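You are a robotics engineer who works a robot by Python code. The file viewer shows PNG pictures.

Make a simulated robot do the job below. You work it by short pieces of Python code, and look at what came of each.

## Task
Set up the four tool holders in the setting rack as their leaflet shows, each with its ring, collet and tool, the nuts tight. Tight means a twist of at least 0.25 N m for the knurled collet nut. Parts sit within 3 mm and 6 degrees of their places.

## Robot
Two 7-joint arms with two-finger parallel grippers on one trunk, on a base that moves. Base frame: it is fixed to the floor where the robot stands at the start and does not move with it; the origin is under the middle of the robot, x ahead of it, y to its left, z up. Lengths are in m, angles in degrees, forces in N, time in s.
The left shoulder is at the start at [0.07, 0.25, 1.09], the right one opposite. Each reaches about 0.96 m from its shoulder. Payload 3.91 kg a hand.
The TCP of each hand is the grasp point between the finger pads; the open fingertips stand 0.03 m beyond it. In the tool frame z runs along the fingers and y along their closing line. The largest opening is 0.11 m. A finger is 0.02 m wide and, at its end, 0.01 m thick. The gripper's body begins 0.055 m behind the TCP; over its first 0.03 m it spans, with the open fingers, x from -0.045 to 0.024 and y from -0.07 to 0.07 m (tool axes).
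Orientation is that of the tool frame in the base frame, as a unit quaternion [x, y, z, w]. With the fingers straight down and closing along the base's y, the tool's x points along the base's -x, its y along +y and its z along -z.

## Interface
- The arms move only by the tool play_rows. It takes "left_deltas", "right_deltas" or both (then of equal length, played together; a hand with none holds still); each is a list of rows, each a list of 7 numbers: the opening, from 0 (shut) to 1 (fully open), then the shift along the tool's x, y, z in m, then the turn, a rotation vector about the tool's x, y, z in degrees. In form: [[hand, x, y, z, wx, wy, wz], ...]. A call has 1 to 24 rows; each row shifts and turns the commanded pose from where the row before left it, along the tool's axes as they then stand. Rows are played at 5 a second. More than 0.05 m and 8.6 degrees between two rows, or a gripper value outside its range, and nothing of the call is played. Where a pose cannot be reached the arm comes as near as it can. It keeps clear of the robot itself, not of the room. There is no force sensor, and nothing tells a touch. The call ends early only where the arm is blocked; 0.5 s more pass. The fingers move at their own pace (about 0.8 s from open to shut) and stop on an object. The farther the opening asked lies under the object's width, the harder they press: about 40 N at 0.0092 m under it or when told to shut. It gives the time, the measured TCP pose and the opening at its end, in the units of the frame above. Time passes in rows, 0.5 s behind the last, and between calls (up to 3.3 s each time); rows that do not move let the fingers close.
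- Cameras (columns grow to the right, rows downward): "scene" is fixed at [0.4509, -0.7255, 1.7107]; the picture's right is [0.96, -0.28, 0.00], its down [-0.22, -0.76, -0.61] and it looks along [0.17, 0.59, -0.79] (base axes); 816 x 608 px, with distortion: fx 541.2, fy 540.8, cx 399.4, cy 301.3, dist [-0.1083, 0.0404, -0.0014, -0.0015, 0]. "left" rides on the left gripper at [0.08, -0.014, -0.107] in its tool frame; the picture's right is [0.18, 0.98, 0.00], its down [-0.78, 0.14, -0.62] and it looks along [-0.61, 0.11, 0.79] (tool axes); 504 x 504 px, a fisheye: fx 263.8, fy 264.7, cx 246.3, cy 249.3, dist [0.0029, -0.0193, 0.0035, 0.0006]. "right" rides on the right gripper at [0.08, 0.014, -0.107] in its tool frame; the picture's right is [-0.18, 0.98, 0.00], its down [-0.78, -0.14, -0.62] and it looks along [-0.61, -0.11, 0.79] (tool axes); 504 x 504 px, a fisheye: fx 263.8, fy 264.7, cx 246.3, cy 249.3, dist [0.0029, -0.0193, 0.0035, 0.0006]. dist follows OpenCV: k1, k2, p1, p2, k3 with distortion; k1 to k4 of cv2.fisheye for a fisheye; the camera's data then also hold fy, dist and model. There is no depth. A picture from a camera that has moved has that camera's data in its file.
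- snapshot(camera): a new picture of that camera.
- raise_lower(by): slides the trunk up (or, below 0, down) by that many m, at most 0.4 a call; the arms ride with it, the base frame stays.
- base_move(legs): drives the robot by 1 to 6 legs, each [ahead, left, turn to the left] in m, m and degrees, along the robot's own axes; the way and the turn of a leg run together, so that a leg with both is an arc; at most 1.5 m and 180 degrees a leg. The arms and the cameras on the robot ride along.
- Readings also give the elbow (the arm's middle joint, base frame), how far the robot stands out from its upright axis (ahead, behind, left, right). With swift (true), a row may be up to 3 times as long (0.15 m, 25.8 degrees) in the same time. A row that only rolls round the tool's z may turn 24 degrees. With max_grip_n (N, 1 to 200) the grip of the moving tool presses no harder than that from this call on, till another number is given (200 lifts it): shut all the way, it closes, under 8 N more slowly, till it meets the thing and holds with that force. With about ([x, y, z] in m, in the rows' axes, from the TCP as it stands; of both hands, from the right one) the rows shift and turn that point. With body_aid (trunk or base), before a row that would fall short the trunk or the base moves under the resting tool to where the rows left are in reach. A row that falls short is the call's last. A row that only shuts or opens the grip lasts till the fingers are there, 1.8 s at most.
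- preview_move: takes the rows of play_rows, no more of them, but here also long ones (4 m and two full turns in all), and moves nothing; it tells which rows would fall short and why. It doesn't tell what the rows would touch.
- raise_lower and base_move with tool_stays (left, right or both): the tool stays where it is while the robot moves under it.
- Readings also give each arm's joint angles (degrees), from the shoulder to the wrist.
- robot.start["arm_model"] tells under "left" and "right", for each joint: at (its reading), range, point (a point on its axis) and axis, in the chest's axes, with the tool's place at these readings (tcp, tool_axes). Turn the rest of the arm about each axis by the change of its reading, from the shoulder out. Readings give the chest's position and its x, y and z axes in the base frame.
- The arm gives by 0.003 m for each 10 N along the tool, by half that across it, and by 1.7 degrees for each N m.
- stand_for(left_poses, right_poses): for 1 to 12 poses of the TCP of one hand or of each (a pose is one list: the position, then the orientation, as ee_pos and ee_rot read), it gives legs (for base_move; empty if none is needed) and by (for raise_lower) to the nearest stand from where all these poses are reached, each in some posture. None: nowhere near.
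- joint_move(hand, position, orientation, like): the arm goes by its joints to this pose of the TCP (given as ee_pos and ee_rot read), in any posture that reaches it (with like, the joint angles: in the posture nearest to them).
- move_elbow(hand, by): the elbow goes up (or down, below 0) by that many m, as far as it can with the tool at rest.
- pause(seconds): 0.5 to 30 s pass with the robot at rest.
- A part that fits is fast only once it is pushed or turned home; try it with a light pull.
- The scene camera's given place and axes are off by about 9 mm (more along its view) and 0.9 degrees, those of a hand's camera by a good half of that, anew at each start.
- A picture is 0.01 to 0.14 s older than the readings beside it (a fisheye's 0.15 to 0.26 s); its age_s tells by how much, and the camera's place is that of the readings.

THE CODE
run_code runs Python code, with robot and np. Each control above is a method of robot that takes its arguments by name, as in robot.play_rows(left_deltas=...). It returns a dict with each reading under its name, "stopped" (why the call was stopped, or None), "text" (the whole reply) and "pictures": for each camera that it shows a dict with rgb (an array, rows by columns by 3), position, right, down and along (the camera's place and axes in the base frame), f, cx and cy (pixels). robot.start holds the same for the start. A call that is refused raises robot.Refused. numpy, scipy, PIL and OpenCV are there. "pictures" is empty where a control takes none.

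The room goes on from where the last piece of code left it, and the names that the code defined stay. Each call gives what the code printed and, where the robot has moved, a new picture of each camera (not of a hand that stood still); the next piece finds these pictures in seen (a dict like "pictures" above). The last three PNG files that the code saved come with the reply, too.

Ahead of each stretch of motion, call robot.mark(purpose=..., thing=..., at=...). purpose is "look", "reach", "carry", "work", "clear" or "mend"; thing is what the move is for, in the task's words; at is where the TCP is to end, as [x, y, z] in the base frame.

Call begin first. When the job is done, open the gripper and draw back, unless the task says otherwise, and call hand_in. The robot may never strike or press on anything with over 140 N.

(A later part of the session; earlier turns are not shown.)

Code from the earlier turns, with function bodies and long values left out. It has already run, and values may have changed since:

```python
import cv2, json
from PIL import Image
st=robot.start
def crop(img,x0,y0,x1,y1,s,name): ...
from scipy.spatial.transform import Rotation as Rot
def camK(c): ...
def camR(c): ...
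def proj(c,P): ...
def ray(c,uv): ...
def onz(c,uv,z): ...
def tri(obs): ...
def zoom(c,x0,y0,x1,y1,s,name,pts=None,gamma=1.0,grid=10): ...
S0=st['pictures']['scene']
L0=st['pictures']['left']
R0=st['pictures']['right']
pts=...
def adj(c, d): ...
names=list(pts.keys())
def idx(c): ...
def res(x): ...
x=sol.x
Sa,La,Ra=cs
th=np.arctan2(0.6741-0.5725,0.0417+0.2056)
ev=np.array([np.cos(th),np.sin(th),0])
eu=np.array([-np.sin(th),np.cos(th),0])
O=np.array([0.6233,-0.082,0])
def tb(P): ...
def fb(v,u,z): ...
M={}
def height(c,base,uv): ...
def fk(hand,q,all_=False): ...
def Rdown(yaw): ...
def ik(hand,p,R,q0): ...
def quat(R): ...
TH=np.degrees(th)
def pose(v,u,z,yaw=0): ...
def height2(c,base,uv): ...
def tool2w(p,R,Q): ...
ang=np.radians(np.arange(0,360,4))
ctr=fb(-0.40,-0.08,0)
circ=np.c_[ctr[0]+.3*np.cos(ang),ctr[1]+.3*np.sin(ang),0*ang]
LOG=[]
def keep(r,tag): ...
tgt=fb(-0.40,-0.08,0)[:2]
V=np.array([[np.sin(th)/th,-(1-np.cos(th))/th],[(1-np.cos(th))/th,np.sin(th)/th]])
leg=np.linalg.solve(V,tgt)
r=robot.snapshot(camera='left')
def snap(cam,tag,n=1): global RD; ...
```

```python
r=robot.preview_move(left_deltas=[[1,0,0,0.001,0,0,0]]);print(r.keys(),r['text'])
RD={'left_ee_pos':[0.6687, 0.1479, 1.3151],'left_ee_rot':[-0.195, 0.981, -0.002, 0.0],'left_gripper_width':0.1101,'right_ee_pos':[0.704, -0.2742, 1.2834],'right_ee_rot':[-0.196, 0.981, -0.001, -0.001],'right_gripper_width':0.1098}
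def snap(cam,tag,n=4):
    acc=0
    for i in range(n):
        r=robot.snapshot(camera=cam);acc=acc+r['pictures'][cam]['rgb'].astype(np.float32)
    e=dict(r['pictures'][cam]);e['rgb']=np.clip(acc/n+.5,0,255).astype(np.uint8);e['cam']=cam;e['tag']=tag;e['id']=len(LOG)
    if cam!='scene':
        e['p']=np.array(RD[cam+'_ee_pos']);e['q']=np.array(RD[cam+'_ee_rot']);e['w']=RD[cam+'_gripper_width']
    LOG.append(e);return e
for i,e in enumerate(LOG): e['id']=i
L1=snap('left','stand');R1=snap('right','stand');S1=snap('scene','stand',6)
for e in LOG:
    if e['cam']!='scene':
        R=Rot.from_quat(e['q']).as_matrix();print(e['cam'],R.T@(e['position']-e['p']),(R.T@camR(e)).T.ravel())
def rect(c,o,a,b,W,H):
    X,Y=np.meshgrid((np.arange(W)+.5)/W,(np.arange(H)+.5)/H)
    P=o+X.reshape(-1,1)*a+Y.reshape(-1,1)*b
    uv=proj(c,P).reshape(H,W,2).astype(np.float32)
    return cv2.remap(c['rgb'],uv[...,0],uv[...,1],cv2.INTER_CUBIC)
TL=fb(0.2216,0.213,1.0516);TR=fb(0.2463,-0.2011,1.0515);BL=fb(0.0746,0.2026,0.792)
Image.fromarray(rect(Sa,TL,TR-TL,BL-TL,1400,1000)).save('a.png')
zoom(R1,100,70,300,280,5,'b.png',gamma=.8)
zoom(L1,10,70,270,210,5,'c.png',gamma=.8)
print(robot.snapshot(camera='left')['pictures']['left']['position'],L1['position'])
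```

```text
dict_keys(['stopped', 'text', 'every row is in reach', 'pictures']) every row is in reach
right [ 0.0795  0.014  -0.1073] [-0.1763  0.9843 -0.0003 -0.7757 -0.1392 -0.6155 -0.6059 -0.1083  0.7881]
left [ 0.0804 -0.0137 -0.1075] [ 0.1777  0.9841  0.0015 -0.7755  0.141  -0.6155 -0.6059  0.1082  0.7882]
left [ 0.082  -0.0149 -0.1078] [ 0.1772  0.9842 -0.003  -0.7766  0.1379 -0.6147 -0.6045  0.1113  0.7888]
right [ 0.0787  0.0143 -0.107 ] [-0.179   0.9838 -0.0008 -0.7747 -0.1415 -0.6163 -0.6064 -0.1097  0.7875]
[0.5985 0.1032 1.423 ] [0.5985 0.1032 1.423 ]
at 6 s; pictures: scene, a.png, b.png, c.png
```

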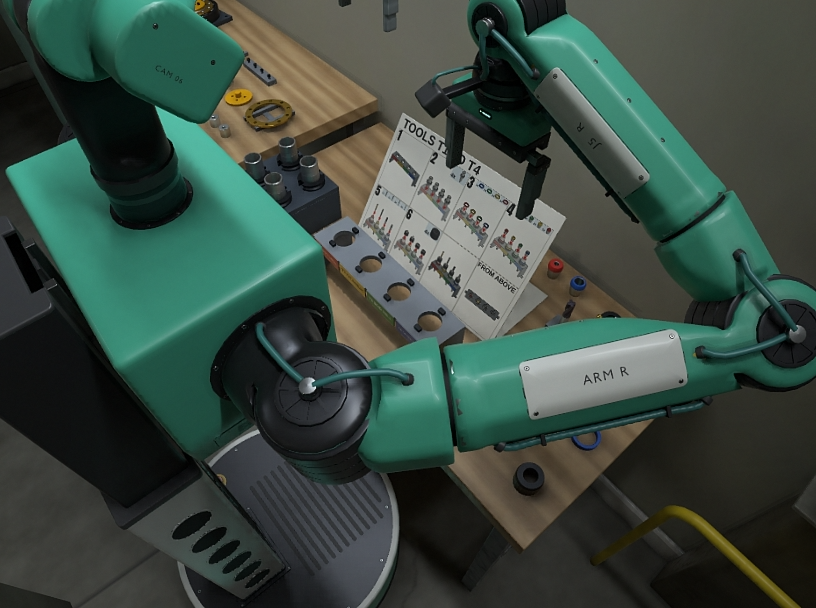

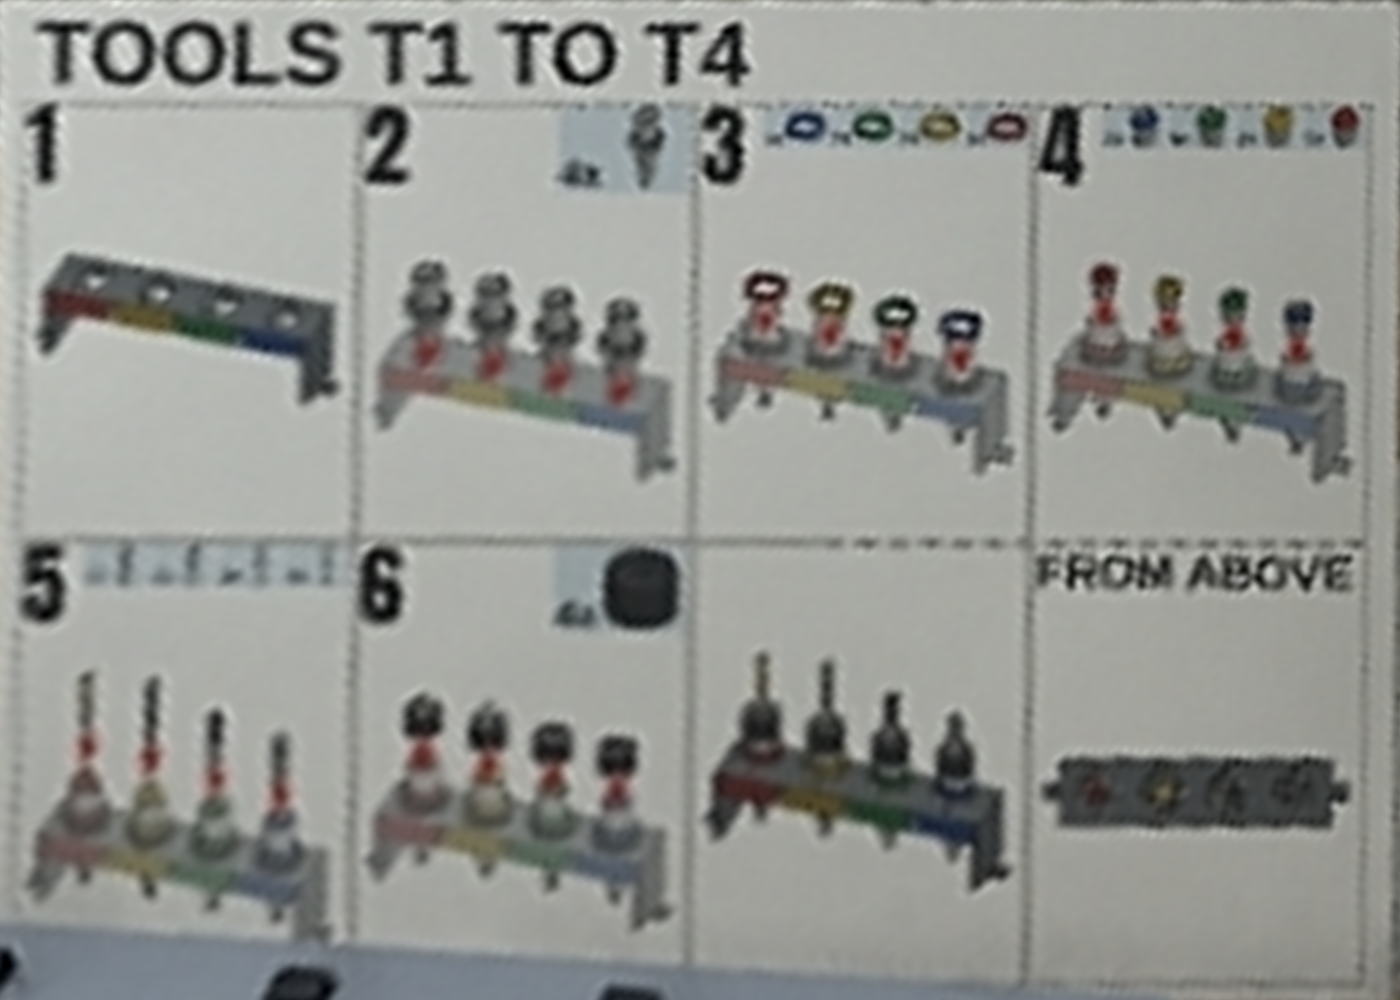

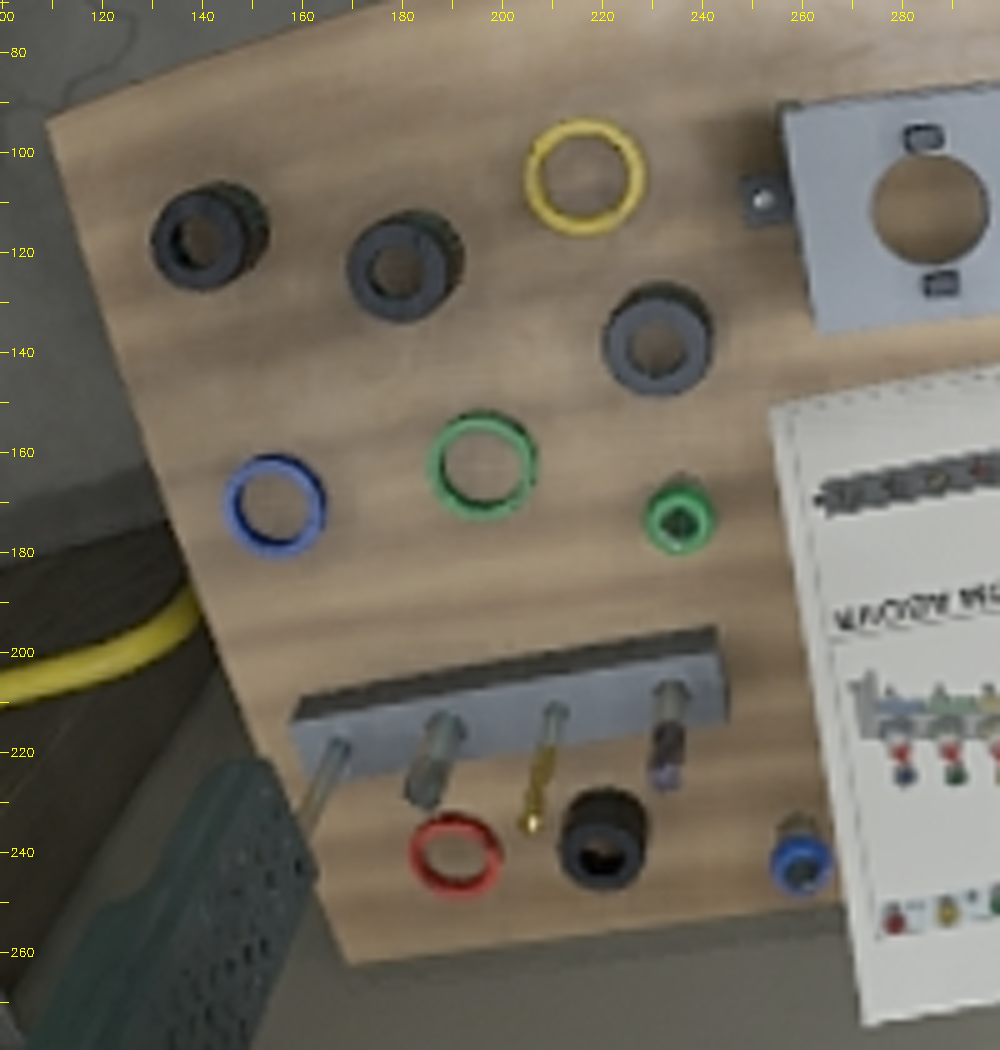

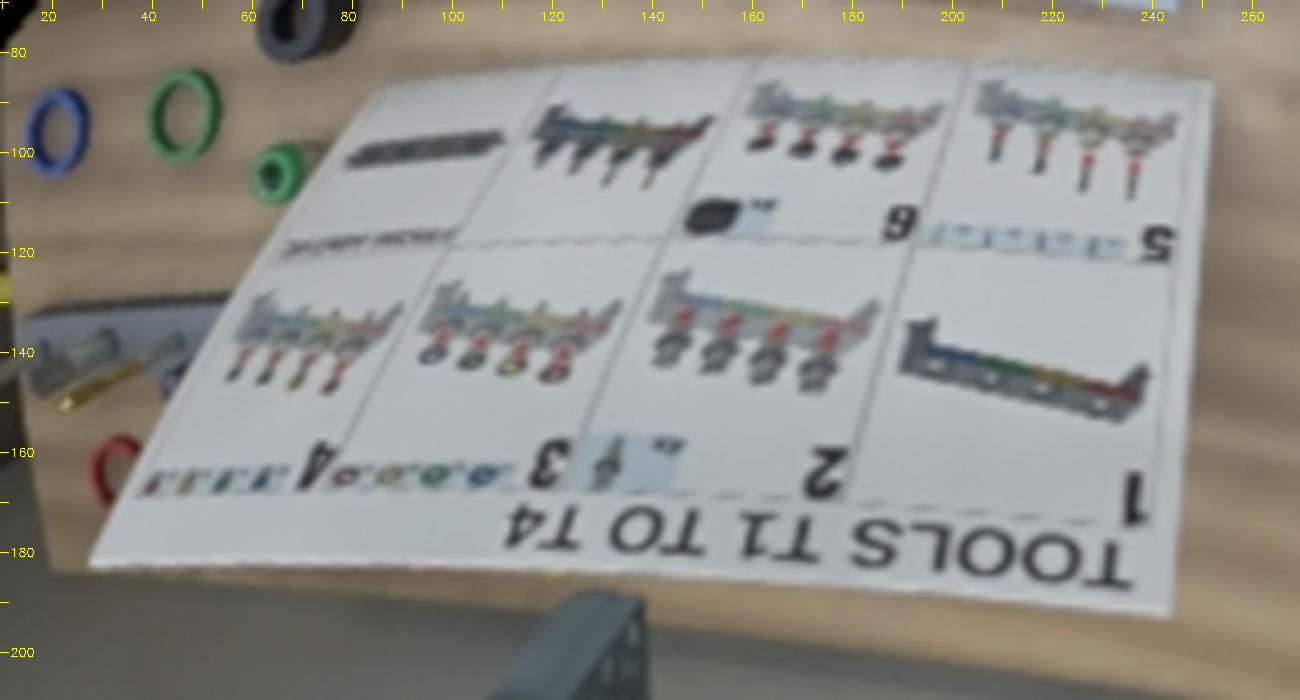

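```python
print('colY',tb(onz(adj(L1,x[6:12]),(121,182),0.825)[0]),'colR',tb(onz(adj(L1,x[6:12]),(96,181.5),0.825)[0]))
from scipy.spatial.transform import Slerp
from scipy.interpolate import interp1d
WMAX=0.11
CMD={h:[np.array(RD[h+'_ee_pos']),Rot.from_quat(RD[h+'_ee_rot']).as_matrix(),1.0] for h in ('left','right')}
def RY(yaw): return Rdown(TH+yaw)
def yaw_of(R): return (np.degrees(np.arctan2(-R[1,0],-R[0,0]))-TH+180)%360-180
def dense(start,wps,blend=0.03):
    # start/wps: (p,R,g). Rounded polyline; orientation and opening go along with the way
    P=[np.array(start[0],float)]+[np.array(w[0],float) for w in wps]
    Rs=Rot.from_matrix([start[1]]+[w[1] for w in wps]);G=[start[2]]+[w[2] for w in wps]
    n=len(P);sl=Slerp(np.arange(n),Rs)
    L=[max(np.linalg.norm(P[i+1]-P[i]),1e-6) for i in range(n-1)]
    ts=np.linspace(0,n-1,200*(n-1)+1)
    pp=interp1d(np.arange(n),np.array(P),axis=0)(ts)
    for i in range(1,n-1):
        b=wps[i-1][3] if len(wps[i-1])>3 else blend
        b=min(b,L[i-1]*.49,L[i]*.49)
        if b<1e-4: continue
        a0=b/L[i-1];a1=b/L[i];A=P[i]+(P[i-1]-P[i])*a0;B=P[i]+(P[i+1]-P[i])*a1
        m=(ts>i-a0)&(ts<i+a1);s=np.where(ts[m]<i,0.5*(ts[m]-(i-a0))/a0,0.5+0.5*(ts[m]-i)/a1)[:,None]
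        pp[m]=(1-s)**2*A+2*s*(1-s)*P[i]+s*s*B
    return pp,sl(ts),np.interp(ts,np.arange(n),G)
def plan(hand,wps,vmax=0.042,wmax=7.8,v0=0.012,v1=0.008,acc=0.012,blend=0.03,start=None):
    start=start or CMD[hand]
    pp,RR,gg=dense(start,wps,blend)
    dl=np.linalg.norm(np.diff(pp,axis=0),axis=1);da=np.degrees((RR[:-1].inv()*RR[1:]).magnitude())
    ds=np.maximum(np.maximum(dl,da*vmax/wmax),1e-9);s=np.r_[0,np.cumsum(ds)]
    sm=(s[1:]+s[:-1])/2
    v=np.minimum(vmax,np.minimum(np.sqrt(min(v0,vmax)**2*.25+2*acc*sm),np.sqrt(min(v1,vmax)**2*.25+2*acc*(s[-1]-sm))))
    t=np.r_[0,np.cumsum(ds/v)];n=max(1,int(np.ceil(t[-1])))
    ii=np.interp(np.linspace(0,t[-1],n+1)[1:],t,np.arange(len(t)))
    sl=Slerp(np.arange(len(t)),RR);fp=interp1d(np.arange(len(t)),pp,axis=0)
    out=[(fp(i),sl(i).as_matrix(),float(np.interp(i,np.arange(len(t)),gg))) for i in ii]
    return out
def torows(start,seq):
    p,R=start[0],start[1];rows=[]
    for p2,R2,g in seq:
        rows.append([float(np.clip(g,0,1))]+[float(a) for a in R.T@(p2-p)]+[float(a) for a in np.degrees(Rot.from_matrix(R.T@R2).as_rotvec())]);p,R=p2,R2
    return rows
def report(r,hands):
    for h in hands:
        p=np.array(r[h+'_ee_pos']);R=Rot.from_quat(r[h+'_ee_rot']).as_matrix()
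        e=p-CMD[h][0]
        print(h,'t',r['time'],'tb',tb(p),'yaw %.1f'%yaw_of(R),'err mm',np.round([e@ev*1e3,e@eu*1e3,e[2]*1e3],1),'deg',np.round(np.degrees(Rot.from_matrix(R@CMD[h][1].T).as_rotvec()),2),'w',r[h+'_gripper_width'],'q',r[h+'_joint angles'],'elb',tb(r[h+'_elbow']))
def play(left=None,right=None,quiet=False,**kw):
    global RD
    seqs={h:list(s) for h,s in (('left',left),('right',right)) if s}
    n=max(len(s) for s in seqs.values())
    for s in seqs.values(): s+= [s[-1]]*(n-len(s))
    nch=int(np.ceil(n/24));cuts=np.linspace(0,n,nch+1).astype(int)
    for a,b in zip(cuts[:-1],cuts[1:]):
        args={h+'_deltas':torows(CMD[h],s[a:b]) for h,s in seqs.items()}
        r=robot.play_rows(**args,**kw);RD=r
        for h,s in seqs.items(): CMD[h]=list(s[b-1])
        if r['stopped']:
            print('STOPPED',r['stopped']);report(r,seqs.keys());raise RuntimeError('stopped')
    if not quiet: report(r,seqs.keys())
    return r
def prev(left=None,right=None):
    for h,s in (('left',left),('right',right)):
        if s:
            k=int(np.ceil(len(s)/24));s2=s[::-1][::k][::-1]
            print(h,len(s),robot.preview_move(**{h+'_deltas':torows(CMD[h],s2)})['text'])
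sl_=plan('left',[(fb(-0.043,0.322,1.10),RY(0),0.64),(fb(-0.043,0.322,1.02),RY(0),0.64)])
sr_=plan('right',[(fb(0.22,-0.42,1.10),RY(-55),0.68)])
prev(sl_,sr_)
```

```text
colY [ 0.345  -0.0941  0.825 ] colR [ 0.3502 -0.1721  0.825 ]
left 12 every row is in reach
right 12 every row is in reach
at 6 s; pictures: scene
```

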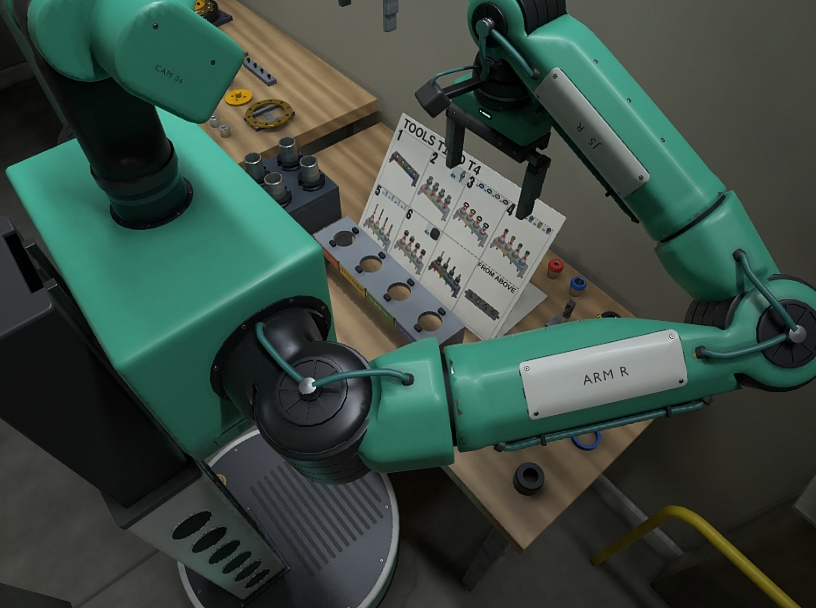

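```python
sr_=plan('right',[(fb(0.27,-0.42,1.08),RY(-30),0.68)])
robot.mark(purpose='reach',thing='first tool holder',at=list(fb(-0.043,0.322,1.02)))
r=play(left=sl_,right=sr_)
print(r['text'])
L2=snap('left','hA hover');R2=snap('right','ring hover')
for e in (L2,R2):
    R=Rot.from_quat(e['q']).as_matrix();print(e['cam'],R.T@(e['position']-e['p']),(R.T@camR(e)).T.ravel())
print({k:(v['position'],v['age_s']) for k,v in r['pictures'].items()},L2['position'],R2['position'])
zoom(L2,120,80,440,340,4,'a.png',gamma=.7)
zoom(R2,120,30,504,310,3,'b.png',gamma=.7)
```

```text
left t 9.6 tb [-0.0439  0.3211  1.0209] yaw 0.0 err mm [-0.9 -0.9  0.9] deg [0.22 0.04 0.04] w 0.0701 q [90.5, 90.7, -97.7, 136.8, 84.4, -85.0, 46.3] elb [-0.3173  0.5716  1.2467]
right t 9.6 tb [ 0.2716 -0.4205  1.08  ] yaw -30.0 err mm [ 1.6 -0.5  0. ] deg [-0.11  0.12 -0.02] w 0.0749 q [92.6, 48.7, -90.6, 83.0, -88.5, 91.5, -115.4] elb [-0.048  -0.61    1.2606]
time: 9.6
left_ee_pos: [0.4607, 0.1983, 1.0209]
left_ee_rot: [-0.194, 0.981, 0.002, 0.0]
left_gripper_width: 0.0701
left_joint angles: [90.5, 90.7, -97.7, 136.8, 84.4, -85.0, 46.3]
left_elbow: [0.1126, 0.3261, 1.2467]
right_ee_pos: [1.0343, -0.3677, 1.08]
right_ee_rot: [0.067, 0.998, -0.001, -0.001]
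right_gripper_width: 0.0749
right_joint angles: [92.6, 48.7, -90.6, 83.0, -88.5, 91.5, -115.4]
right_elbow: [0.8107, -0.6645, 1.2606]
left joints allow a turn about the tool's z of: [210.0, -120.0]
right joints allow a turn about the tool's z of: [280.0, -50.0]
trunk travel left (down, up): [-0.684, 0.256]
robot x, y, heading: [0.282, -0.3108, 22.4]
stands out: [0.723, 0.29, 0.724, 0.609]
chest position: [0.2866, -0.3043, 1.2481]
chest axes: [[0.9234, 0.3838, -0.0031], [-0.3838, 0.9234, -0.0004], [0.0027, 0.0016, 1.0]]
left [ 0.081  -0.0139 -0.1073] [ 0.1805  0.9836 -0.0005 -0.7756  0.142  -0.6151 -0.6049  0.1114  0.7885]
right [ 0.0806  0.0146 -0.1082] [-0.1786  0.9839 -0.0013 -0.775  -0.1415 -0.6159 -0.6062 -0.109   0.7878]
{} [0.3912 0.1542 1.1281] [ 0.9566 -0.3423  1.1883]
at 10 s; pictures: scene, right, left, a.png, b.png
```

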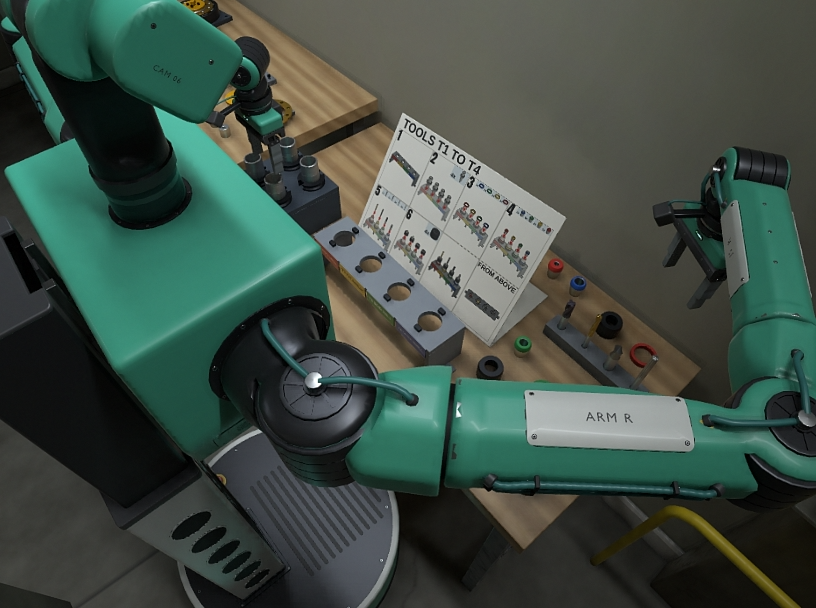

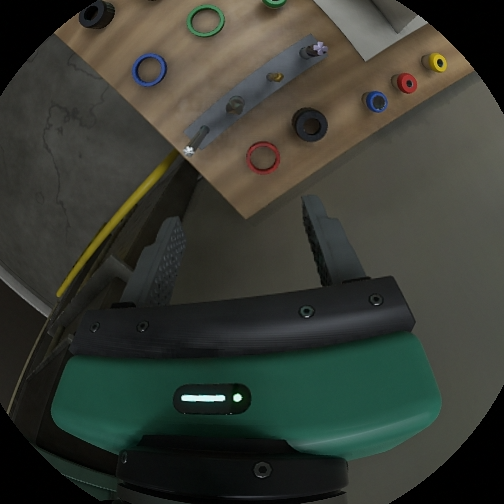

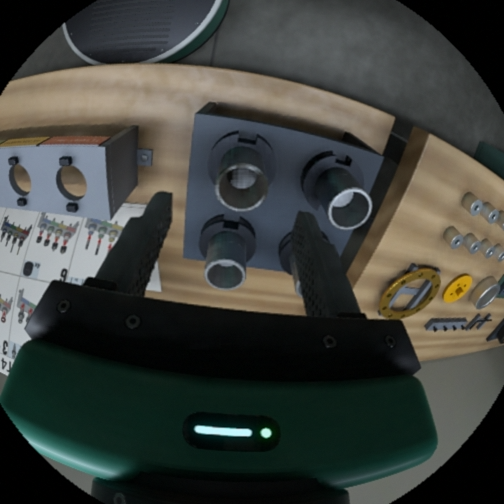

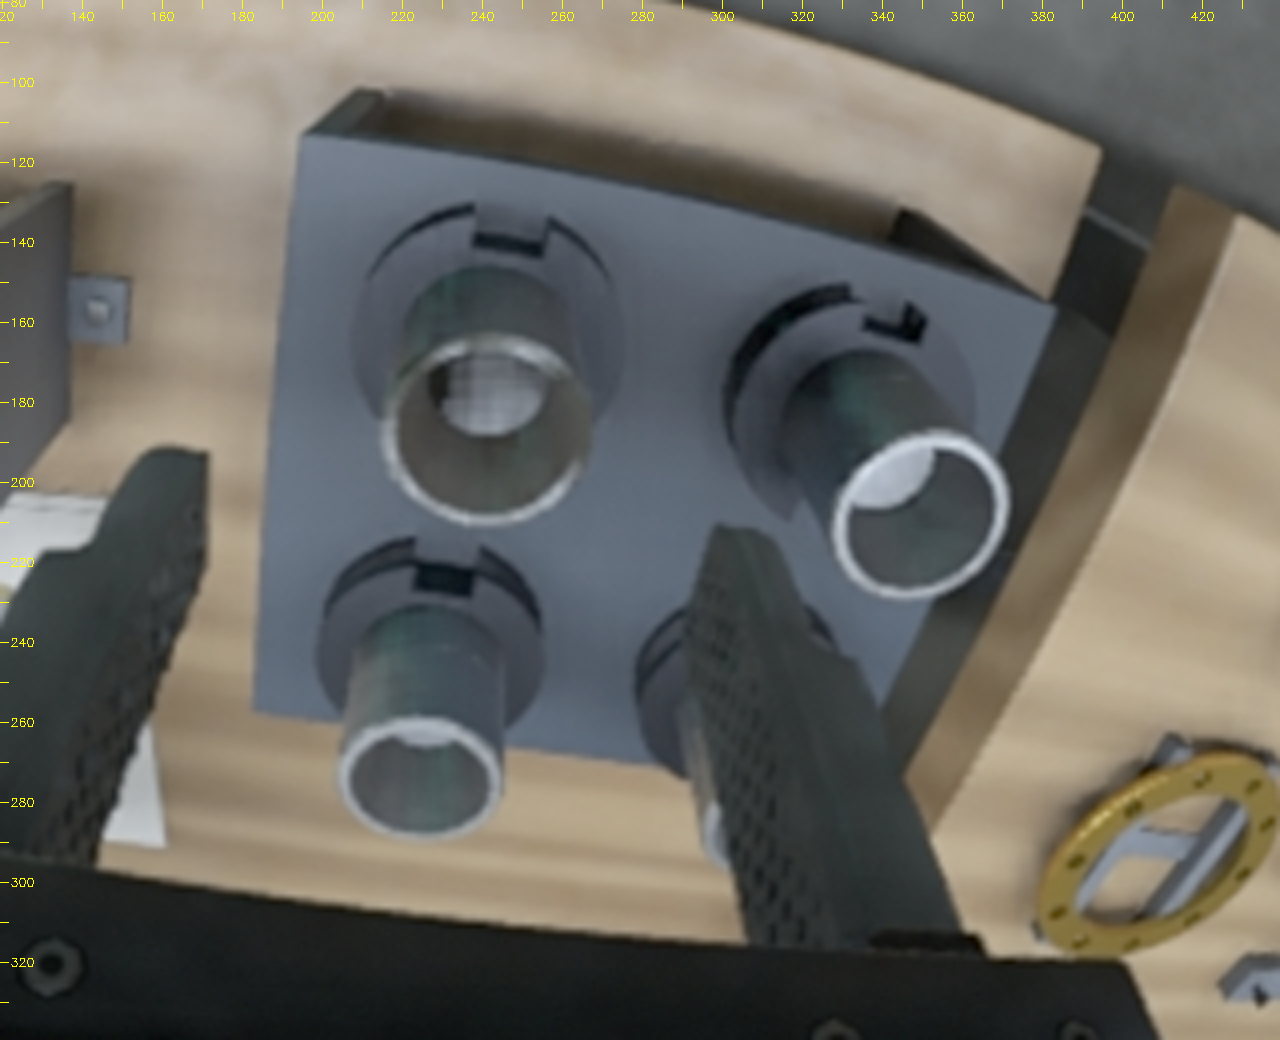

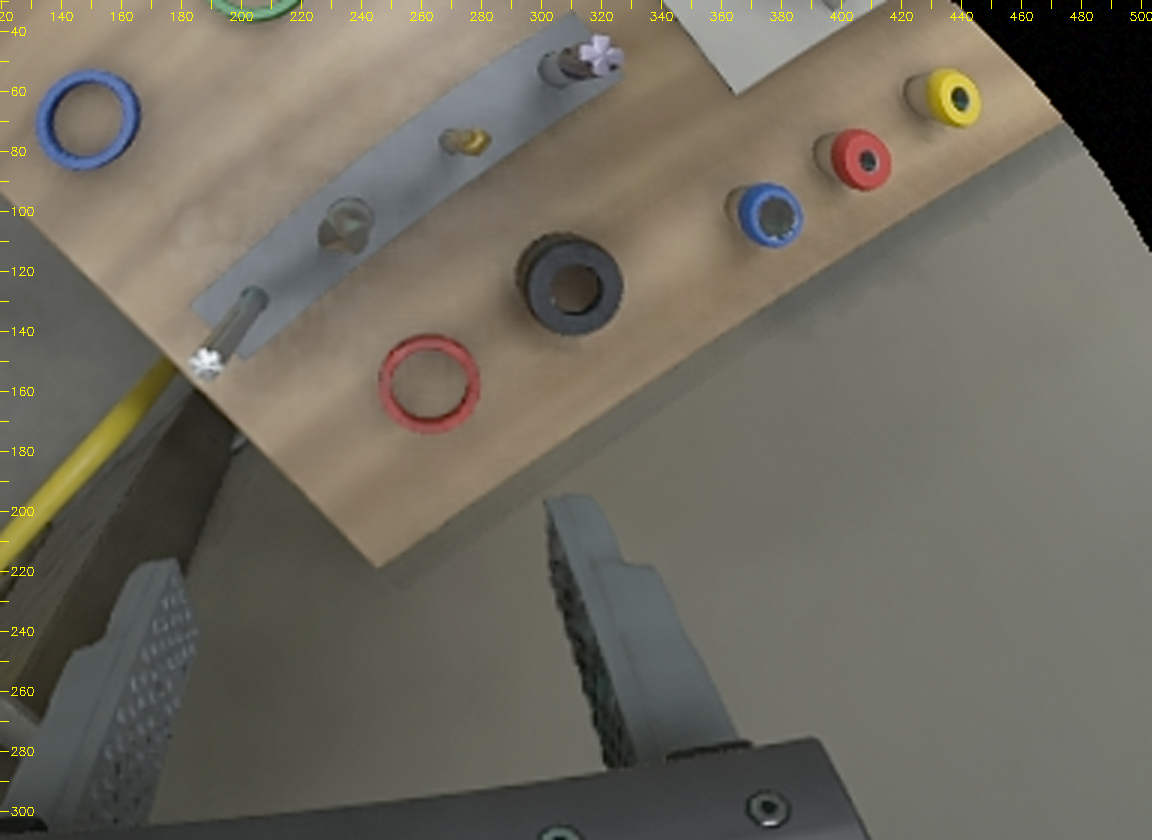

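```python
def tiles(lst,name,cols=4):
    h=max(t.shape[0] for t in lst);w=max(t.shape[1] for t in lst)
    rows=(len(lst)+cols-1)//cols;im=np.zeros((rows*h,cols*w,3),np.uint8)
    for i,t in enumerate(lst): im[i//cols*h:i//cols*h+t.shape[0],i%cols*w:i%cols*w+t.shape[1]]=t
    Image.fromarray(im).save(name)
def zc(c,u,v,hw,s,**k):
    u=int(np.clip(u,hw,c['rgb'].shape[1]-hw));v=int(np.clip(v,hw,c['rgb'].shape[0]-hw))
    return zoom(c,u-hw,v-hw,u+hw,v+hw,s,None,**k)
tiles([zc(L1,135,205,25,8,gamma=.6,grid=5),zc(L1,332,230,25,8,gamma=.6,grid=5),zc(L2,165,208,25,8,gamma=.6,grid=5),zc(L2,300,225,25,8,gamma=.6,grid=5),
       zc(R1,152,235,25,8,gamma=.6,grid=5),zc(R1,338,205,25,8,gamma=.6,grid=5),zc(R2,176,230,25,8,gamma=.6,grid=5),zc(R2,310,208,25,8,gamma=.6,grid=5)],'a.png')
tiles([zc(L1,*p,12,12,gamma=.5,grid=5) for p in [(63,305),(132,321),(329,341),(390,340),(265,432)]]+[zc(R1,*p,12,12,gamma=.5,grid=5) for p in [(94,326),(142,326),(306,311),(376,299),(237,397)]],'b.png',cols=5)
```

```text
at 10 s; pictures: a.png, b.png
```

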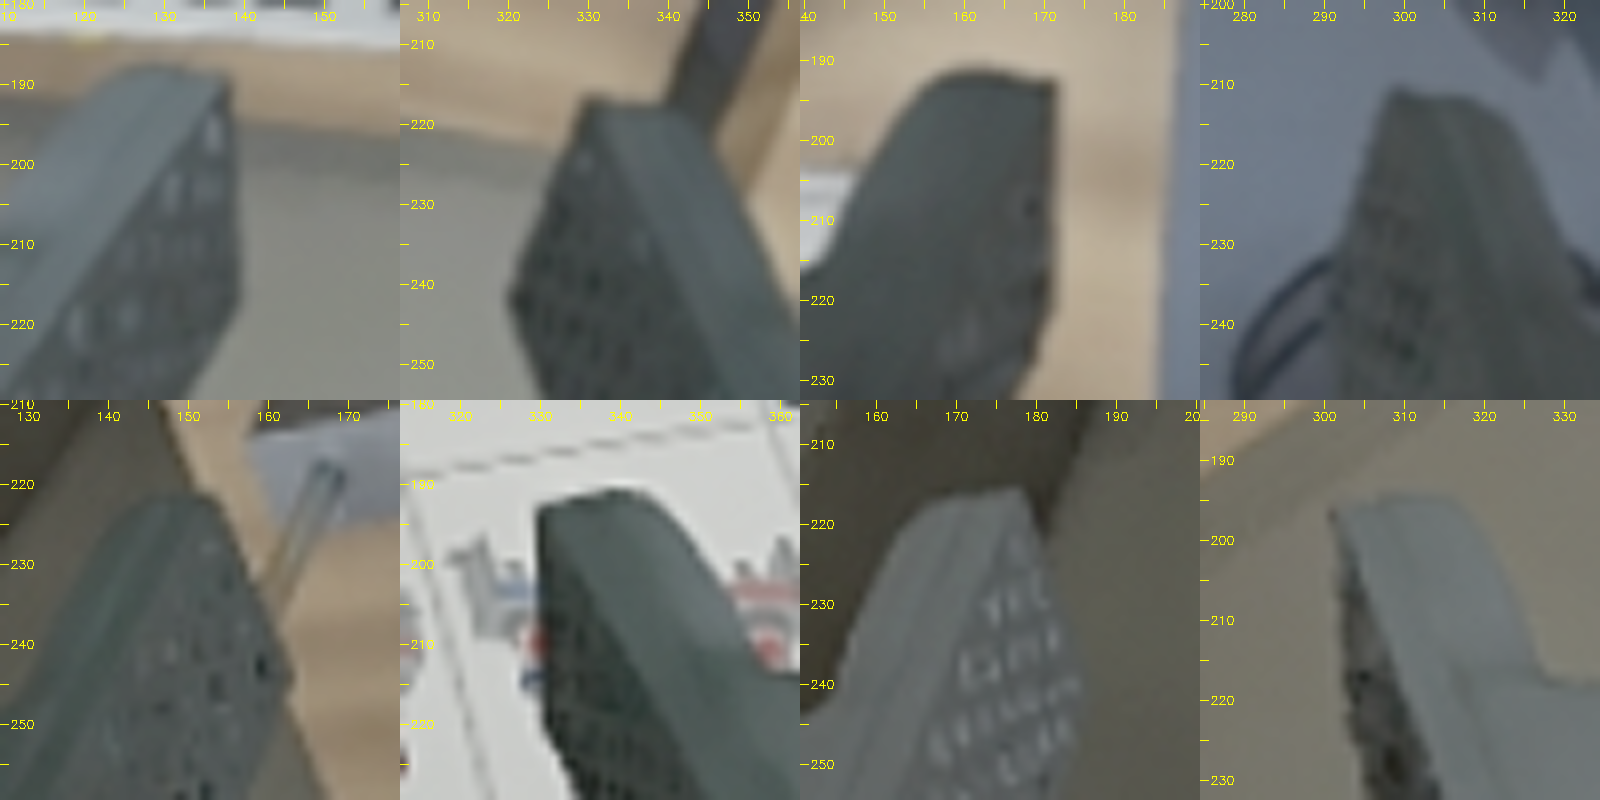

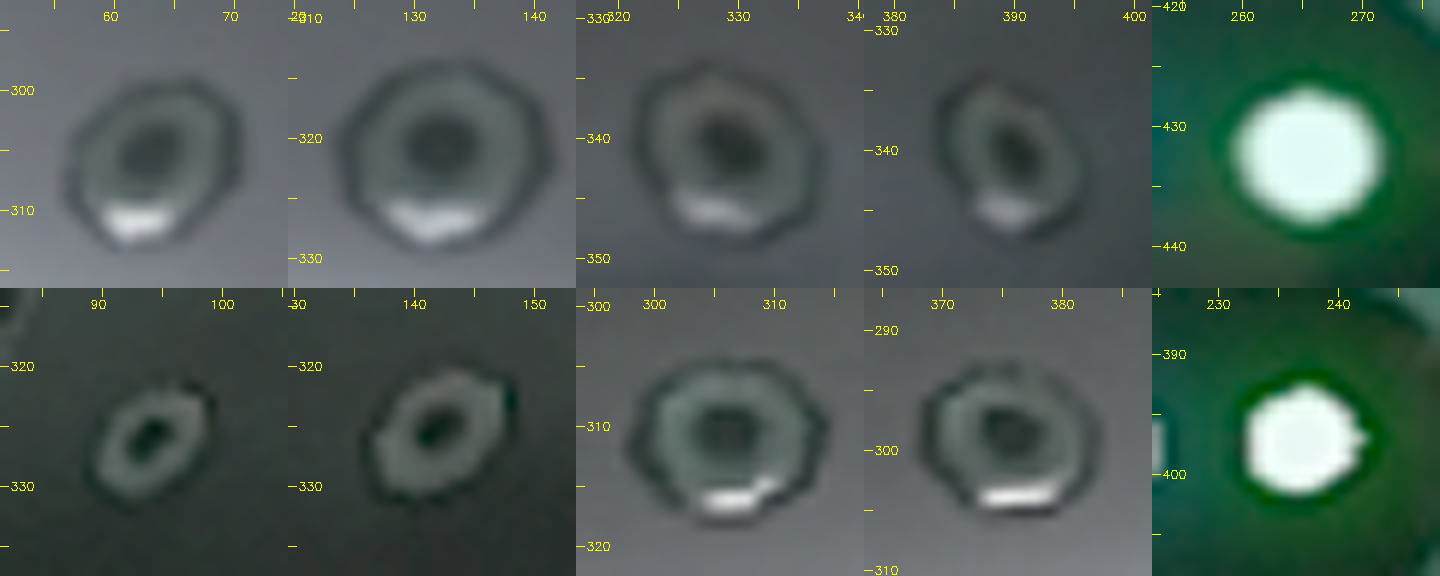

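```python
import scipy.sparse as sp, scipy.sparse.linalg as spl
RT=np.array([ev,eu,[0,0,1.]]).T   # table axes in base
def fbv(Q): return O+np.atleast_2d(Q)@RT.T
def tbv(P): return (np.atleast_2d(P)-O)@RT
def orth(M): U,S,Vt=np.linalg.svd(M);return U@Vt
MN={}
for h,s in (('left',1),('right',-1)):
    MN[h]=(np.array([0.0802,-0.0143*s,-0.1074]),orth(np.array([[0.1782*s,0.984,0],[-0.7755,0.1405*s,-0.6155],[-0.6056,0.1097*s,0.7882]]).T))
PV={};PRI={}   # values, priors
def par(n,v,sig=None,mean=None,force=False):
    if n not in PV or force: PV[n]=float(v)
    if sig: PRI[n]=(float(v if mean is None else mean),sig)
    return n
for cam,sg in (('left',(.003,.003,.006,.006,.006,.006)),('right',(.003,.003,.006,.006,.006,.006)),('scene',(.006,.006,.012,.012,.012,.012))):
    for i in range(6): par(f'm{cam}{i}',0,sg[i])
SIGP,SIGR=0.0003,0.001
def campars(e):
    n=[f"m{e['cam']}{i}" for i in range(6)]
    if e['cam']!='scene': n+=[par(f"e{e['id']}_{i}",0,SIGP if i<3 else SIGR) for i in range(6)]
    return n
def rv(w):
    t=np.sqrt(w[0]*w[0]+w[1]*w[1]+w[2]*w[2])+1e-15;k=np.array([[0,-w[2],w[1]],[w[2],0,-w[0]],[-w[1],w[0],0]])/t
    return np.eye(3)+np.sin(t)*k+(1-np.cos(t))*k@k
_camR0=camR
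def camR(c):
    if 'R' not in c: return _camR0(c)
    return c['R']
def nomtool(e):
    mp,mR=MN[e['cam']];R=_camR0(e)@mR.T;return e['position']-R@mp,R
def toolpose(e,V=None):
    V=V or PV
    if 'nt' not in e: e['nt']=nomtool(e)
    p,R=e['nt'];d=np.array([V.get(f"e{e['id']}_{i}",0) for i in range(6)])
    return p+d[:3],rv(d[3:])@R
def mount(cam,V=None):
    V=V or PV
    m=np.array([V[f"m{cam}{i}"] for i in range(6)])
    if cam=='scene': p,R=S0['position'],SR0
    else: p,R=MN[cam]
    return p+R@m[:3],R@rv(m[3:])
SR0=_camR0(S0)
def C(e,V=None,tool=False):
    p,R=mount(e['cam'],V)
    if e['cam']!='scene' and not tool:
        tp,tR=toolpose(e,V);p,R=tp+tR@p,tR@R
    return dict(position=p,R=R,f=e['f'],fy=e['fy'],cx=e['cx'],cy=e['cy'],dist=e['dist'],model=e['model'],rgb=e['rgb'])
def val(s,V):  # spec: number, name, or list of (coef,name)/names
    if isinstance(s,str): return V[s]
    if isinstance(s,(list,tuple)): return sum((t[0]*V[t[1]] if isinstance(t,tuple) else val(t,V)) for t in s)
    return s
def nms(*ss):
    o=[]
    for s in ss:
        if isinstance(s,str): o.append(s)
        elif isinstance(s,list):
            for t in s: o+= [t[1]] if isinstance(t,tuple) else nms(t)
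    return o
BL_={}  # key -> (names, fun)
def addpt(key,e,spec,uv,sig=0.5,tool=False):
    uv=np.array(uv,float)
    def f(V):
        Q=np.array([val(s,V) for s in spec]);return (proj(C(e,V,tool),Q if tool else fbv(Q))[0]-uv)/sig
    BL_[(e['id'],key)]=(list(dict.fromkeys((campars(e)[:6] if tool else campars(e))+nms(*spec))),f)
def solve(it=6,free=None,keys=None,verbose=False):
    ks=list(BL_.keys()) if keys is None else keys
    N=list(dict.fromkeys(n for k in ks for n in BL_[k][0] if free is None or n in free));ix={n:i for i,n in enumerate(N)}
    for _ in range(it):
        H=np.zeros((len(N),len(N)));g=np.zeros(len(N));cost=0
        for k in ks:
            ns,f=BL_[k];ns=[n for n in ns if n in ix]
            if not ns: continue
            r0=f(PV);J=np.zeros((len(r0),len(ns)))
            for j,n in enumerate(ns):
                o=PV[n];PV[n]=o+1e-6;J[:,j]=(f(PV)-r0)/1e-6;PV[n]=o
            sc=getattr(f,'sc',2.0);w=1/(1+(r0/sc)**2) if _>0 or getattr(f,'sc',None) else 1/np.sqrt(1+(r0/sc)**2)
            ii=[ix[n] for n in ns];H[np.ix_(ii,ii)]+=J.T@(J*w[:,None]);g[ii]+=J.T@(w*r0);cost+=np.sum(w*r0**2)
        for n in N:
            m,s=PRI.get(n,(PV[n],0.05));H[ix[n],ix[n]]+=1/s**2;g[ix[n]]+=(PV[n]-m)/s**2
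        d=-np.linalg.solve(H,g)
        for n in N: PV[n]+=d[ix[n]]
        if verbose: print(cost,np.abs(d).max())
        if np.abs(d).max()<1e-5: break
    global SD;SD=dict(zip(N,np.sqrt(np.diag(np.linalg.inv(H)))))
def show(*pre):
    for p in pre: print(' '.join(f"{n}={PV[n]*1000:.2f}({SD.get(n,0)*1000:.2f})" for n in PV if n.startswith(p)))
S0e,R0e,L0e=[[e for e in LOG[:3] if e['cam']==c][0] for c in ('scene','right','left')]
par('fx',0.01,0.001);par('fz',0.03,0.0003);par('fy0',0,0.0005)
def finger(e,sx,sy,uv,sig=0.6): addpt(f'f{sx}{sy}',e,([(sx,'fx')],[sy*e['w']/2,(sy,'fy0')],'fz'),uv,sig,tool=True)
for e,l in ((L1,[(138.5,188.8),(139.7,217.5),(329.5,216),(319.8,242)]),(L2,[(171.8,192),(171.5,220.5),(298,210),None]),(R1,[(153,221.5),(163.2,245),(329.5,193),(330.2,220)]),(R2,[(178,215),None,(300.5,196),(302.5,222)])):
    for (sx,sy),uv in zip(((1,-1),(-1,-1),(1,1),(-1,1)),l):
        if uv: finger(e,sx,sy,uv)
par('scx',.024);par('scz',-.062);par('sca',.05);par('scb',.028);par('ledx',.024);par('ledy',.005);par('ledz',-.1)
for e,l in ((L1,[(62.9,305.3),(132.1,320.6),(329.3,340.5),(389.8,340.3),(265.4,432.5)]),(R1,[(94.2,326),(142,325.2),(306,310.5),(375.7,298.4),(237,397)])):
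    for i,(s,uv) in enumerate(zip([(-1,'sca'),(-1,'scb'),(1,'scb'),(1,'sca')],l)): addpt(f'screw{i}',e,('scx',[s],'scz'),uv,0.3,tool=True)
solve(15)
show('mleft','mright','f','sc')
for k,(n,f) in BL_.items(): print(k,np.round(f(PV),1),end=';')
```

```text
mleft0=7.13(0.27) mleft1=-1.93(0.65) mleft2=10.72(1.13) mleft3=-5.47(4.14) mleft4=-1.25(2.04) mleft5=9.32(1.33)
mright0=4.46(0.56) mright1=-1.00(0.68) mright2=-1.65(1.23) mright3=5.89(4.14) mright4=-4.36(3.33) mright5=-2.54(1.43)
fx=9.51(0.14) fz=29.96(0.30) fy0=0.23(0.35)
scx=22.94(0.96) scz=-62.61(0.98) sca=45.54(0.79) scb=25.00(0.44)
(3, 'f1-1') [-0.6 -0.5];(3, 'f-1-1') [-0.2 -0.5];(3, 'f11') [0.7 0.2];(3, 'f-11') [-0.3 -0.1];(6, 'f1-1') [0.6 0.2];(6, 'f-1-1') [0.1 1.1];(6, 'f11') [-0.2  0.5];(4, 'f1-1') [ 0.3 -1.3];(4, 'f-1-1') [ 0.1 -1.1];(4, 'f11') [-0.3 -0.9];(4, 'f-11') [-0.9 -0.7];(7, 'f1-1') [0.  1.5];(7, 'f11') [0.4 0.2];(7, 'f-11') [0.5 2.1];(3, 'screw0') [-0.3 -0.4];(3, 'screw1') [0.4 0.1];(3, 'screw2') [-0.   0.6];(3, 'screw3') [-0.1 -0.5];(4, 'screw0') [-0.6  0.3];(4, 'screw1') [0.3 0.2];(4, 'screw2') [ 0.6 -0.6];(4, 'screw3') [-0.6  0.4];
at 10 s; pictures: none, as the robot has not moved
```

```python
def handmask(e):
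    if 'mask' in e: return e['mask']
    m=np.zeros(e['rgb'].shape[:2],np.uint8)
    if e['cam']!='scene':
        c=C(e,tool=True);w=e['w']/2
        def hull(x0,x1,y0,y1,z0,z1):
            g=np.array([[a,b,d] for a in np.linspace(x0,x1,3) for b in np.linspace(y0,y1,3) for d in np.linspace(z0,z1,3)])
            cv2.fillConvexPoly(m,cv2.convexHull(np.round(proj(c,g)).astype(np.int32)),1)
        for s in (1,-1):
            hull(-.01,.01,s*w,s*(w+.011),0.0,.03);hull(-.01,.011,s*w,s*(w+.018),-.03,.008);hull(-.012,.012,s*w,s*(w+.02),-.06,-.03)
        for y in np.arange(-.06,.06,.01): hull(-.02,.023,y,y+.01,-.075,-.055)
        m[345:]=1
        m=cv2.dilate(m,np.ones((5,5),np.uint8))
        Y,X=np.mgrid[:504,:504];m[np.hypot(X-246,Y-249)>262]=1
    e['mask']=m;return m
def circ3(cv_,cu,cz,r,a): return np.c_[cv_+r*np.cos(a),cu+r*np.sin(a),cz+0*a]
def profile(e,uv,nr,w,step=0.25):
    s=np.arange(-w-1,w+1.001,step);G=uv[:,None,:]+s[None,:,None]*nr[:,None,:]
    if 'fl' not in e: e['fl']=cv2.GaussianBlur(e['rgb'].astype(np.float32),(0,0),0.5)
    return s,cv2.remap(e['fl'],G[...,0].astype(np.float32),G[...,1].astype(np.float32),cv2.INTER_CUBIC,borderMode=cv2.BORDER_REPLICATE)
def edges(e,uv,nr,w=2.5,mode='grad',thr=4,ch=None,usemask=True):
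    s,pr=profile(e,uv,nr,w);k=2
    if ch is None: lum=pr.mean(2)
    else: lum=pr@np.array(ch,float)
    if mode=='ridge': sc=np.zeros_like(lum);sc[:,4:-4]=lum[:,4:-4]-(lum[:,8:]+lum[:,:-8])/2;sc[:,4:-4]+=0.3*(lum[:,4:-4]-lum.min(1)[:,None])
    else:
        sc=np.zeros_like(lum)
        if mode=='grad': sc[:,k:-k]=np.linalg.norm(pr[:,2*k:]-pr[:,:-2*k],axis=2)/1.73
        else: sc[:,k:-k]=(lum[:,2*k:]-lum[:,:-2*k])*(1 if mode=='+' else -1)
    sc[:,:4]=0;sc[:,-4:]=0
    i=sc.argmax(1);n=np.arange(len(i));ok=(sc[n,i]>thr)&(i>4)&(i<len(s)-5)
    i=np.clip(i,2,len(s)-3);a,b,c_=sc[n,i-2],sc[n,i],sc[n,i+2]
    d=s[i]+np.clip(0.5*(a-c_)/np.minimum(a-2*b+c_,-1e-6),-1,1)*0.5
    out=uv+nr*d[:,None];H,W=e['rgb'].shape[:2]
    ok&=(out[:,0]>2)&(out[:,0]<W-3)&(out[:,1]>2)&(out[:,1]<H-3)
    if usemask:
        q=np.clip(np.round(out).astype(int),0,[W-1,H-1]);ok&=handmask(e)[q[:,1],q[:,0]]==0
    return out,ok
EP={};CS={}
def addc(key,e,spec,mode='grad',w=2.5,arc=None,thr=4,ch=None,sig=0.35,usemask=True,side=None):
    # spec (v,u,z,r); arc in degrees about the centre, 0 = +v, 90 = +u; side 'near'/'far' = seen from the camera
    c=C(e);v_,u_,z_,r_=[val(s,PV) for s in spec]
    CS[(e['id'],key)]=(e,spec,dict(mode=mode,w=w,arc=arc,thr=thr,ch=ch,sig=sig,usemask=usemask,side=side))
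    if side:
        cp=tbv(c['position'])[0];a0=np.degrees(np.arctan2(cp[1]-u_,cp[0]-v_))+(0 if side[0]=='near' else 180);arcs=[(a0-side[1],a0+side[1])]
    else: arcs=[(0,360)] if arc is None else ([arc] if np.isscalar(arc[0]) else arc)
    per=np.linalg.norm(np.diff(proj(c,fbv(circ3(v_,u_,z_,r_,np.linspace(0,2*np.pi,37)))),axis=0),axis=1).sum()
    a=np.radians(np.concatenate([np.linspace(b0,b1,max(4,int(min(per/2.5,48)*(b1-b0)/360)),endpoint=False) for b0,b1 in arcs]))
    uv=proj(c,fbv(circ3(v_,u_,z_,r_,a)));t=proj(c,fbv(circ3(v_,u_,z_,r_,a+.01)))-uv;o=proj(c,fbv(circ3(v_,u_,z_,r_*1.01,a)))-uv
    nr=np.c_[t[:,1],-t[:,0]];nr/=np.linalg.norm(nr,axis=1)[:,None];nr*=np.sign((nr*o).sum(1))[:,None]
    pt,ok=edges(e,uv,nr,w,mode,thr,ch,usemask)
    if ok.sum()<4: BL_.pop((e['id'],key),None);EP.pop((e['id'],key),None);return 0
    pt,nr,a=pt[ok],nr[ok],a[ok];EP[(e['id'],key)]=pt
    sg=sig*max(1,np.sqrt(len(a)/12))
    def f(V):
        q=[val(s,V) for s in spec];return ((proj(C(e,V),fbv(circ3(*q,a)))-pt)*nr).sum(1)/sg
    f.sc=0.6/sg;f.sg=sg
    BL_[(e['id'],key)]=(list(dict.fromkeys(campars(e)+nms(*spec))),f);return ok.sum()
def redo(ids=None,w=None,keys=None):
    for (i,k),(e,spec,kw) in list(CS.items()):
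        if (ids is None or i in ids) and (keys is None or k in keys):
            kw=dict(kw)
            if w: kw['w']=w
            addc(k,e,spec,**kw)
def drop(e,key):
    for D in (BL_,EP,CS): D.pop((e['id'],key),None)
def resid(ids=None):
    for (i,k),(n,f) in BL_.items():
        if ids is None or i in ids:
            r=f(PV)*getattr(f,'sg',0.5);print(f"{i}:{k} n{len(r)} {np.sqrt(np.median(r**2))*1.48:.2f}",end='; ')
    print()
def over(e,box,s,name=None,gamma=.7,extra=None):
    x0,y0,x1,y1=box;im=zoom(e,x0,y0,x1,y1,s,None,gamma=gamma);c=C(e)
    T=lambda p:(int(round((p[0]-x0+.5)*s-.5)),int(round((p[1]-y0+.5)*s-.5)))
    for (i,k),(e_,spec,kw) in CS.items():
        if i==e['id']:
            for p in proj(c,fbv(circ3(*[val(q,PV) for q in spec],np.linspace(0,2*np.pi,60)))): cv2.circle(im,T(p),0,(0,255,255),-1)
            for p in EP.get((i,k),[]): cv2.circle(im,T(p),1,(255,0,255),-1)
    if extra is not None:
        for p in proj(c,fbv(extra)): cv2.circle(im,T(p),1,(255,60,0),-1)
    if name: Image.fromarray(im).save(name)
    return im
# the first points again
emap={id(S0):S0e,id(L0):L0e,id(R0):R0e}
par('zr',.887);par('zh',.948);par('zt',.789);par('zs',.887);par('zl',1.05)
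zs={'hole1':'zr','hole2':'zr','hole3':'zr','hole4':'zr','rackc':'zr','rackc2':'zr','hA':'zh','hB':'zh','hC':'zh','boxc':'zs','boxc2':'zs','boxc3':'zs','leafTL':'zl','leafTR':'zl'}
for k,p in zip(names,x[18:].reshape(-1,3)):
    if k in zs:
        q=tb(p);par(k+'_v',q[0]);par(k+'_u',q[1])
        for c,uv in pts[k]:
            if (k,id(c))!=('rackc',id(R0)): addpt('p'+k,emap[id(c)],(k+'_v',k+'_u',zs[k]),uv,0.7)
par('hD_v',-.044);par('hD_u',.411)
for e,l in ((L2,{'boxc2':(194.3,113),'boxc3':(384,156.3),'boxc':(182.5,257),'hA':(240.7,187),'hB':(224.3,273.7),'hD':(349.5,208.3)}),(L0e,{'hD':(271,58.7)}),
            (R1,{'hole4':(285.5,111.3),'leafTR':(272,274.7)}),(L1,{'leafTL':(243.7,192.5),'leafTR':(27.5,183)})):
    for k,uv in l.items(): addpt('p'+k,e,(k+'_v',k+'_u',zs.get(k,'zh')),uv,0.7)
par('zring',.797)
for k,l in {'ringY':[(S0e,(465.4,402.6)),(R0e,(180.5,273.6)),(R1,(216.6,105.2))],'ringG':[(S0e,(542.3,391.7)),(R1,(196,163))],'ringB':[(S0e,(585.6,434)),(R1,(154.3,171)),(R2,(148.7,69.5))],'ringR':[(S0e,(642.8,354)),(R1,(190.5,241)),(R2,(262.5,157.7))]}.items():
    q=tb(M[k]);par(k+'_v',q[0]);par(k+'_u',q[1])
    for e,uv in l: addpt('p'+k,e,(k+'_v',k+'_u','zring'),uv,0.7)
solve(10);show('mleft','mright','mscene','z','hole','h','ring');resid()
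```

```text
mleft0=7.13(0.19) mleft1=-1.63(0.42) mleft2=11.08(1.01) mleft3=-3.04(2.58) mleft4=-1.83(1.54) mleft5=9.64(1.09)
mright0=4.61(0.35) mright1=-0.75(0.43) mright2=-1.23(1.10) mright3=7.32(2.37) mright4=-5.49(1.81) mright5=-3.02(1.07)
mscene0=-1.25(4.22) mscene1=7.39(4.38) mscene2=2.21(2.23) mscene3=-21.09(3.88) mscene4=16.88(3.74) mscene5=18.70(2.27)
zr=876.13(1.38) zh=938.45(1.32) zt=789.00(0.00) zs=877.57(1.51) zl=1042.32(1.70) zring=784.94(2.22)
hole1_v=4.20(1.26) hole1_u=137.12(1.22) hole2_v=3.44(1.20) hole2_u=46.67(1.02) hole3_v=2.36(1.25) hole3_u=-43.17(1.11) hole4_v=1.51(1.19) hole4_u=-132.67(1.02)
hole1_v=4.20(1.26) hole1_u=137.12(1.22) hole2_v=3.44(1.20) hole2_u=46.67(1.02) hole3_v=2.36(1.25) hole3_u=-43.17(1.11) hole4_v=1.51(1.19) hole4_u=-132.67(1.02) hA_v=-38.25(0.80) hA_u=326.83(0.51) hB_v=51.07(1.04) hB_u=326.02(0.61) hC_v=52.54(1.11) hC_u=415.98(0.92) hD_v=-37.35(0.83) hD_u=417.07(0.71)
ringY_v=-25.48(1.37) ringY_u=-270.94(1.22) ringG_v=102.21(1.65) ringG_u=-349.85(1.38) ringB_v=98.07(1.35) ringB_u=-460.16(1.12) ringR_v=323.66(1.48) ringR_u=-428.78(1.18)
3:f1-1 n2 0.35; 3:f-1-1 n2 0.22; 3:f11 n2 0.50; 3:f-11 n2 0.04; 6:f1-1 n2 0.46; 6:f-1-1 n2 0.64; 6:f11 n2 0.30; 4:f1-1 n2 0.80; 4:f-1-1 n2 0.70; 4:f11 n2 0.55; 4:f-11 n2 0.57; 7:f1-1 n2 0.69; 7:f11 n2 0.23; 7:f-11 n2 1.04; 3:screw0 n2 0.31; 3:screw1 n2 0.12; 3:screw2 n2 0.37; 3:screw3 n2 0.21; 4:screw0 n2 0.29; 4:screw1 n2 0.11; 4:screw2 n2 0.33; 4:screw3 n2 0.42; 0:phole1 n2 0.07; 2:phole1 n2 0.06; 0:phole2 n2 0.26; 2:phole2 n2 0.05; 1:phole2 n2 0.23; 0:phole3 n2 0.10; 2:phole3 n2 0.14; 1:phole3 n2 0.14; 0:phole4 n2 0.19; 2:phole4 n2 0.11; 1:phole4 n2 0.07; 0:phA n2 0.35; 2:phA n2 0.28; 1:phA n2 0.32; 0:phB n2 0.19; 2:phB n2 0.37; 1:phB n2 0.15; 0:phC n2 0.12; 2:phC n2 0.05; 0:pboxc n2 0.30; 2:pboxc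 n2 0.17; 1:pboxc n2 0.38; 2:pboxc2 n2 0.28; 1:pboxc2 n2 0.60; 2:pboxc3 n2 0.28; 1:pboxc3 n2 0.31; 0:prackc n2 0.02; 2:prackc n2 0.02; 0:prackc2 n2 0.38; 2:prackc2 n2 0.20; 1:prackc2 n2 0.18; 0:pleafTL n2 0.46; 1:pleafTL n2 0.40; 0:pleafTR n2 0.10; 2:pleafTR n2 0.15; 6:pboxc2 n2 0.25; 6:pboxc3 n2 0.31; 6:pboxc n2 0.28; 6:phA n2 0.34; 6:phB n2 0.40; 6:phD n2 0.08; 2:phD n2 0.12; 4:phole4 n2 0.32; 4:pleafTR n2 0.24; 3:pleafTL n2 0.47; 3:pleafTR n2 0.25; 0:pringY n2 0.08; 1:pringY n2 0.24; 4:pringY n2 0.26; 0:pringG n2 0.12; 4:pringG n2 0.15; 0:pringB n2 0.12; 4:pringB n2 0.19; 7:pringB n2 0.03; 0:pringR n2 0.16; 4:pringR n2 0.09; 7:pringR n2 0.16;
at 10 s; pictures: none, as the robot has not moved
```

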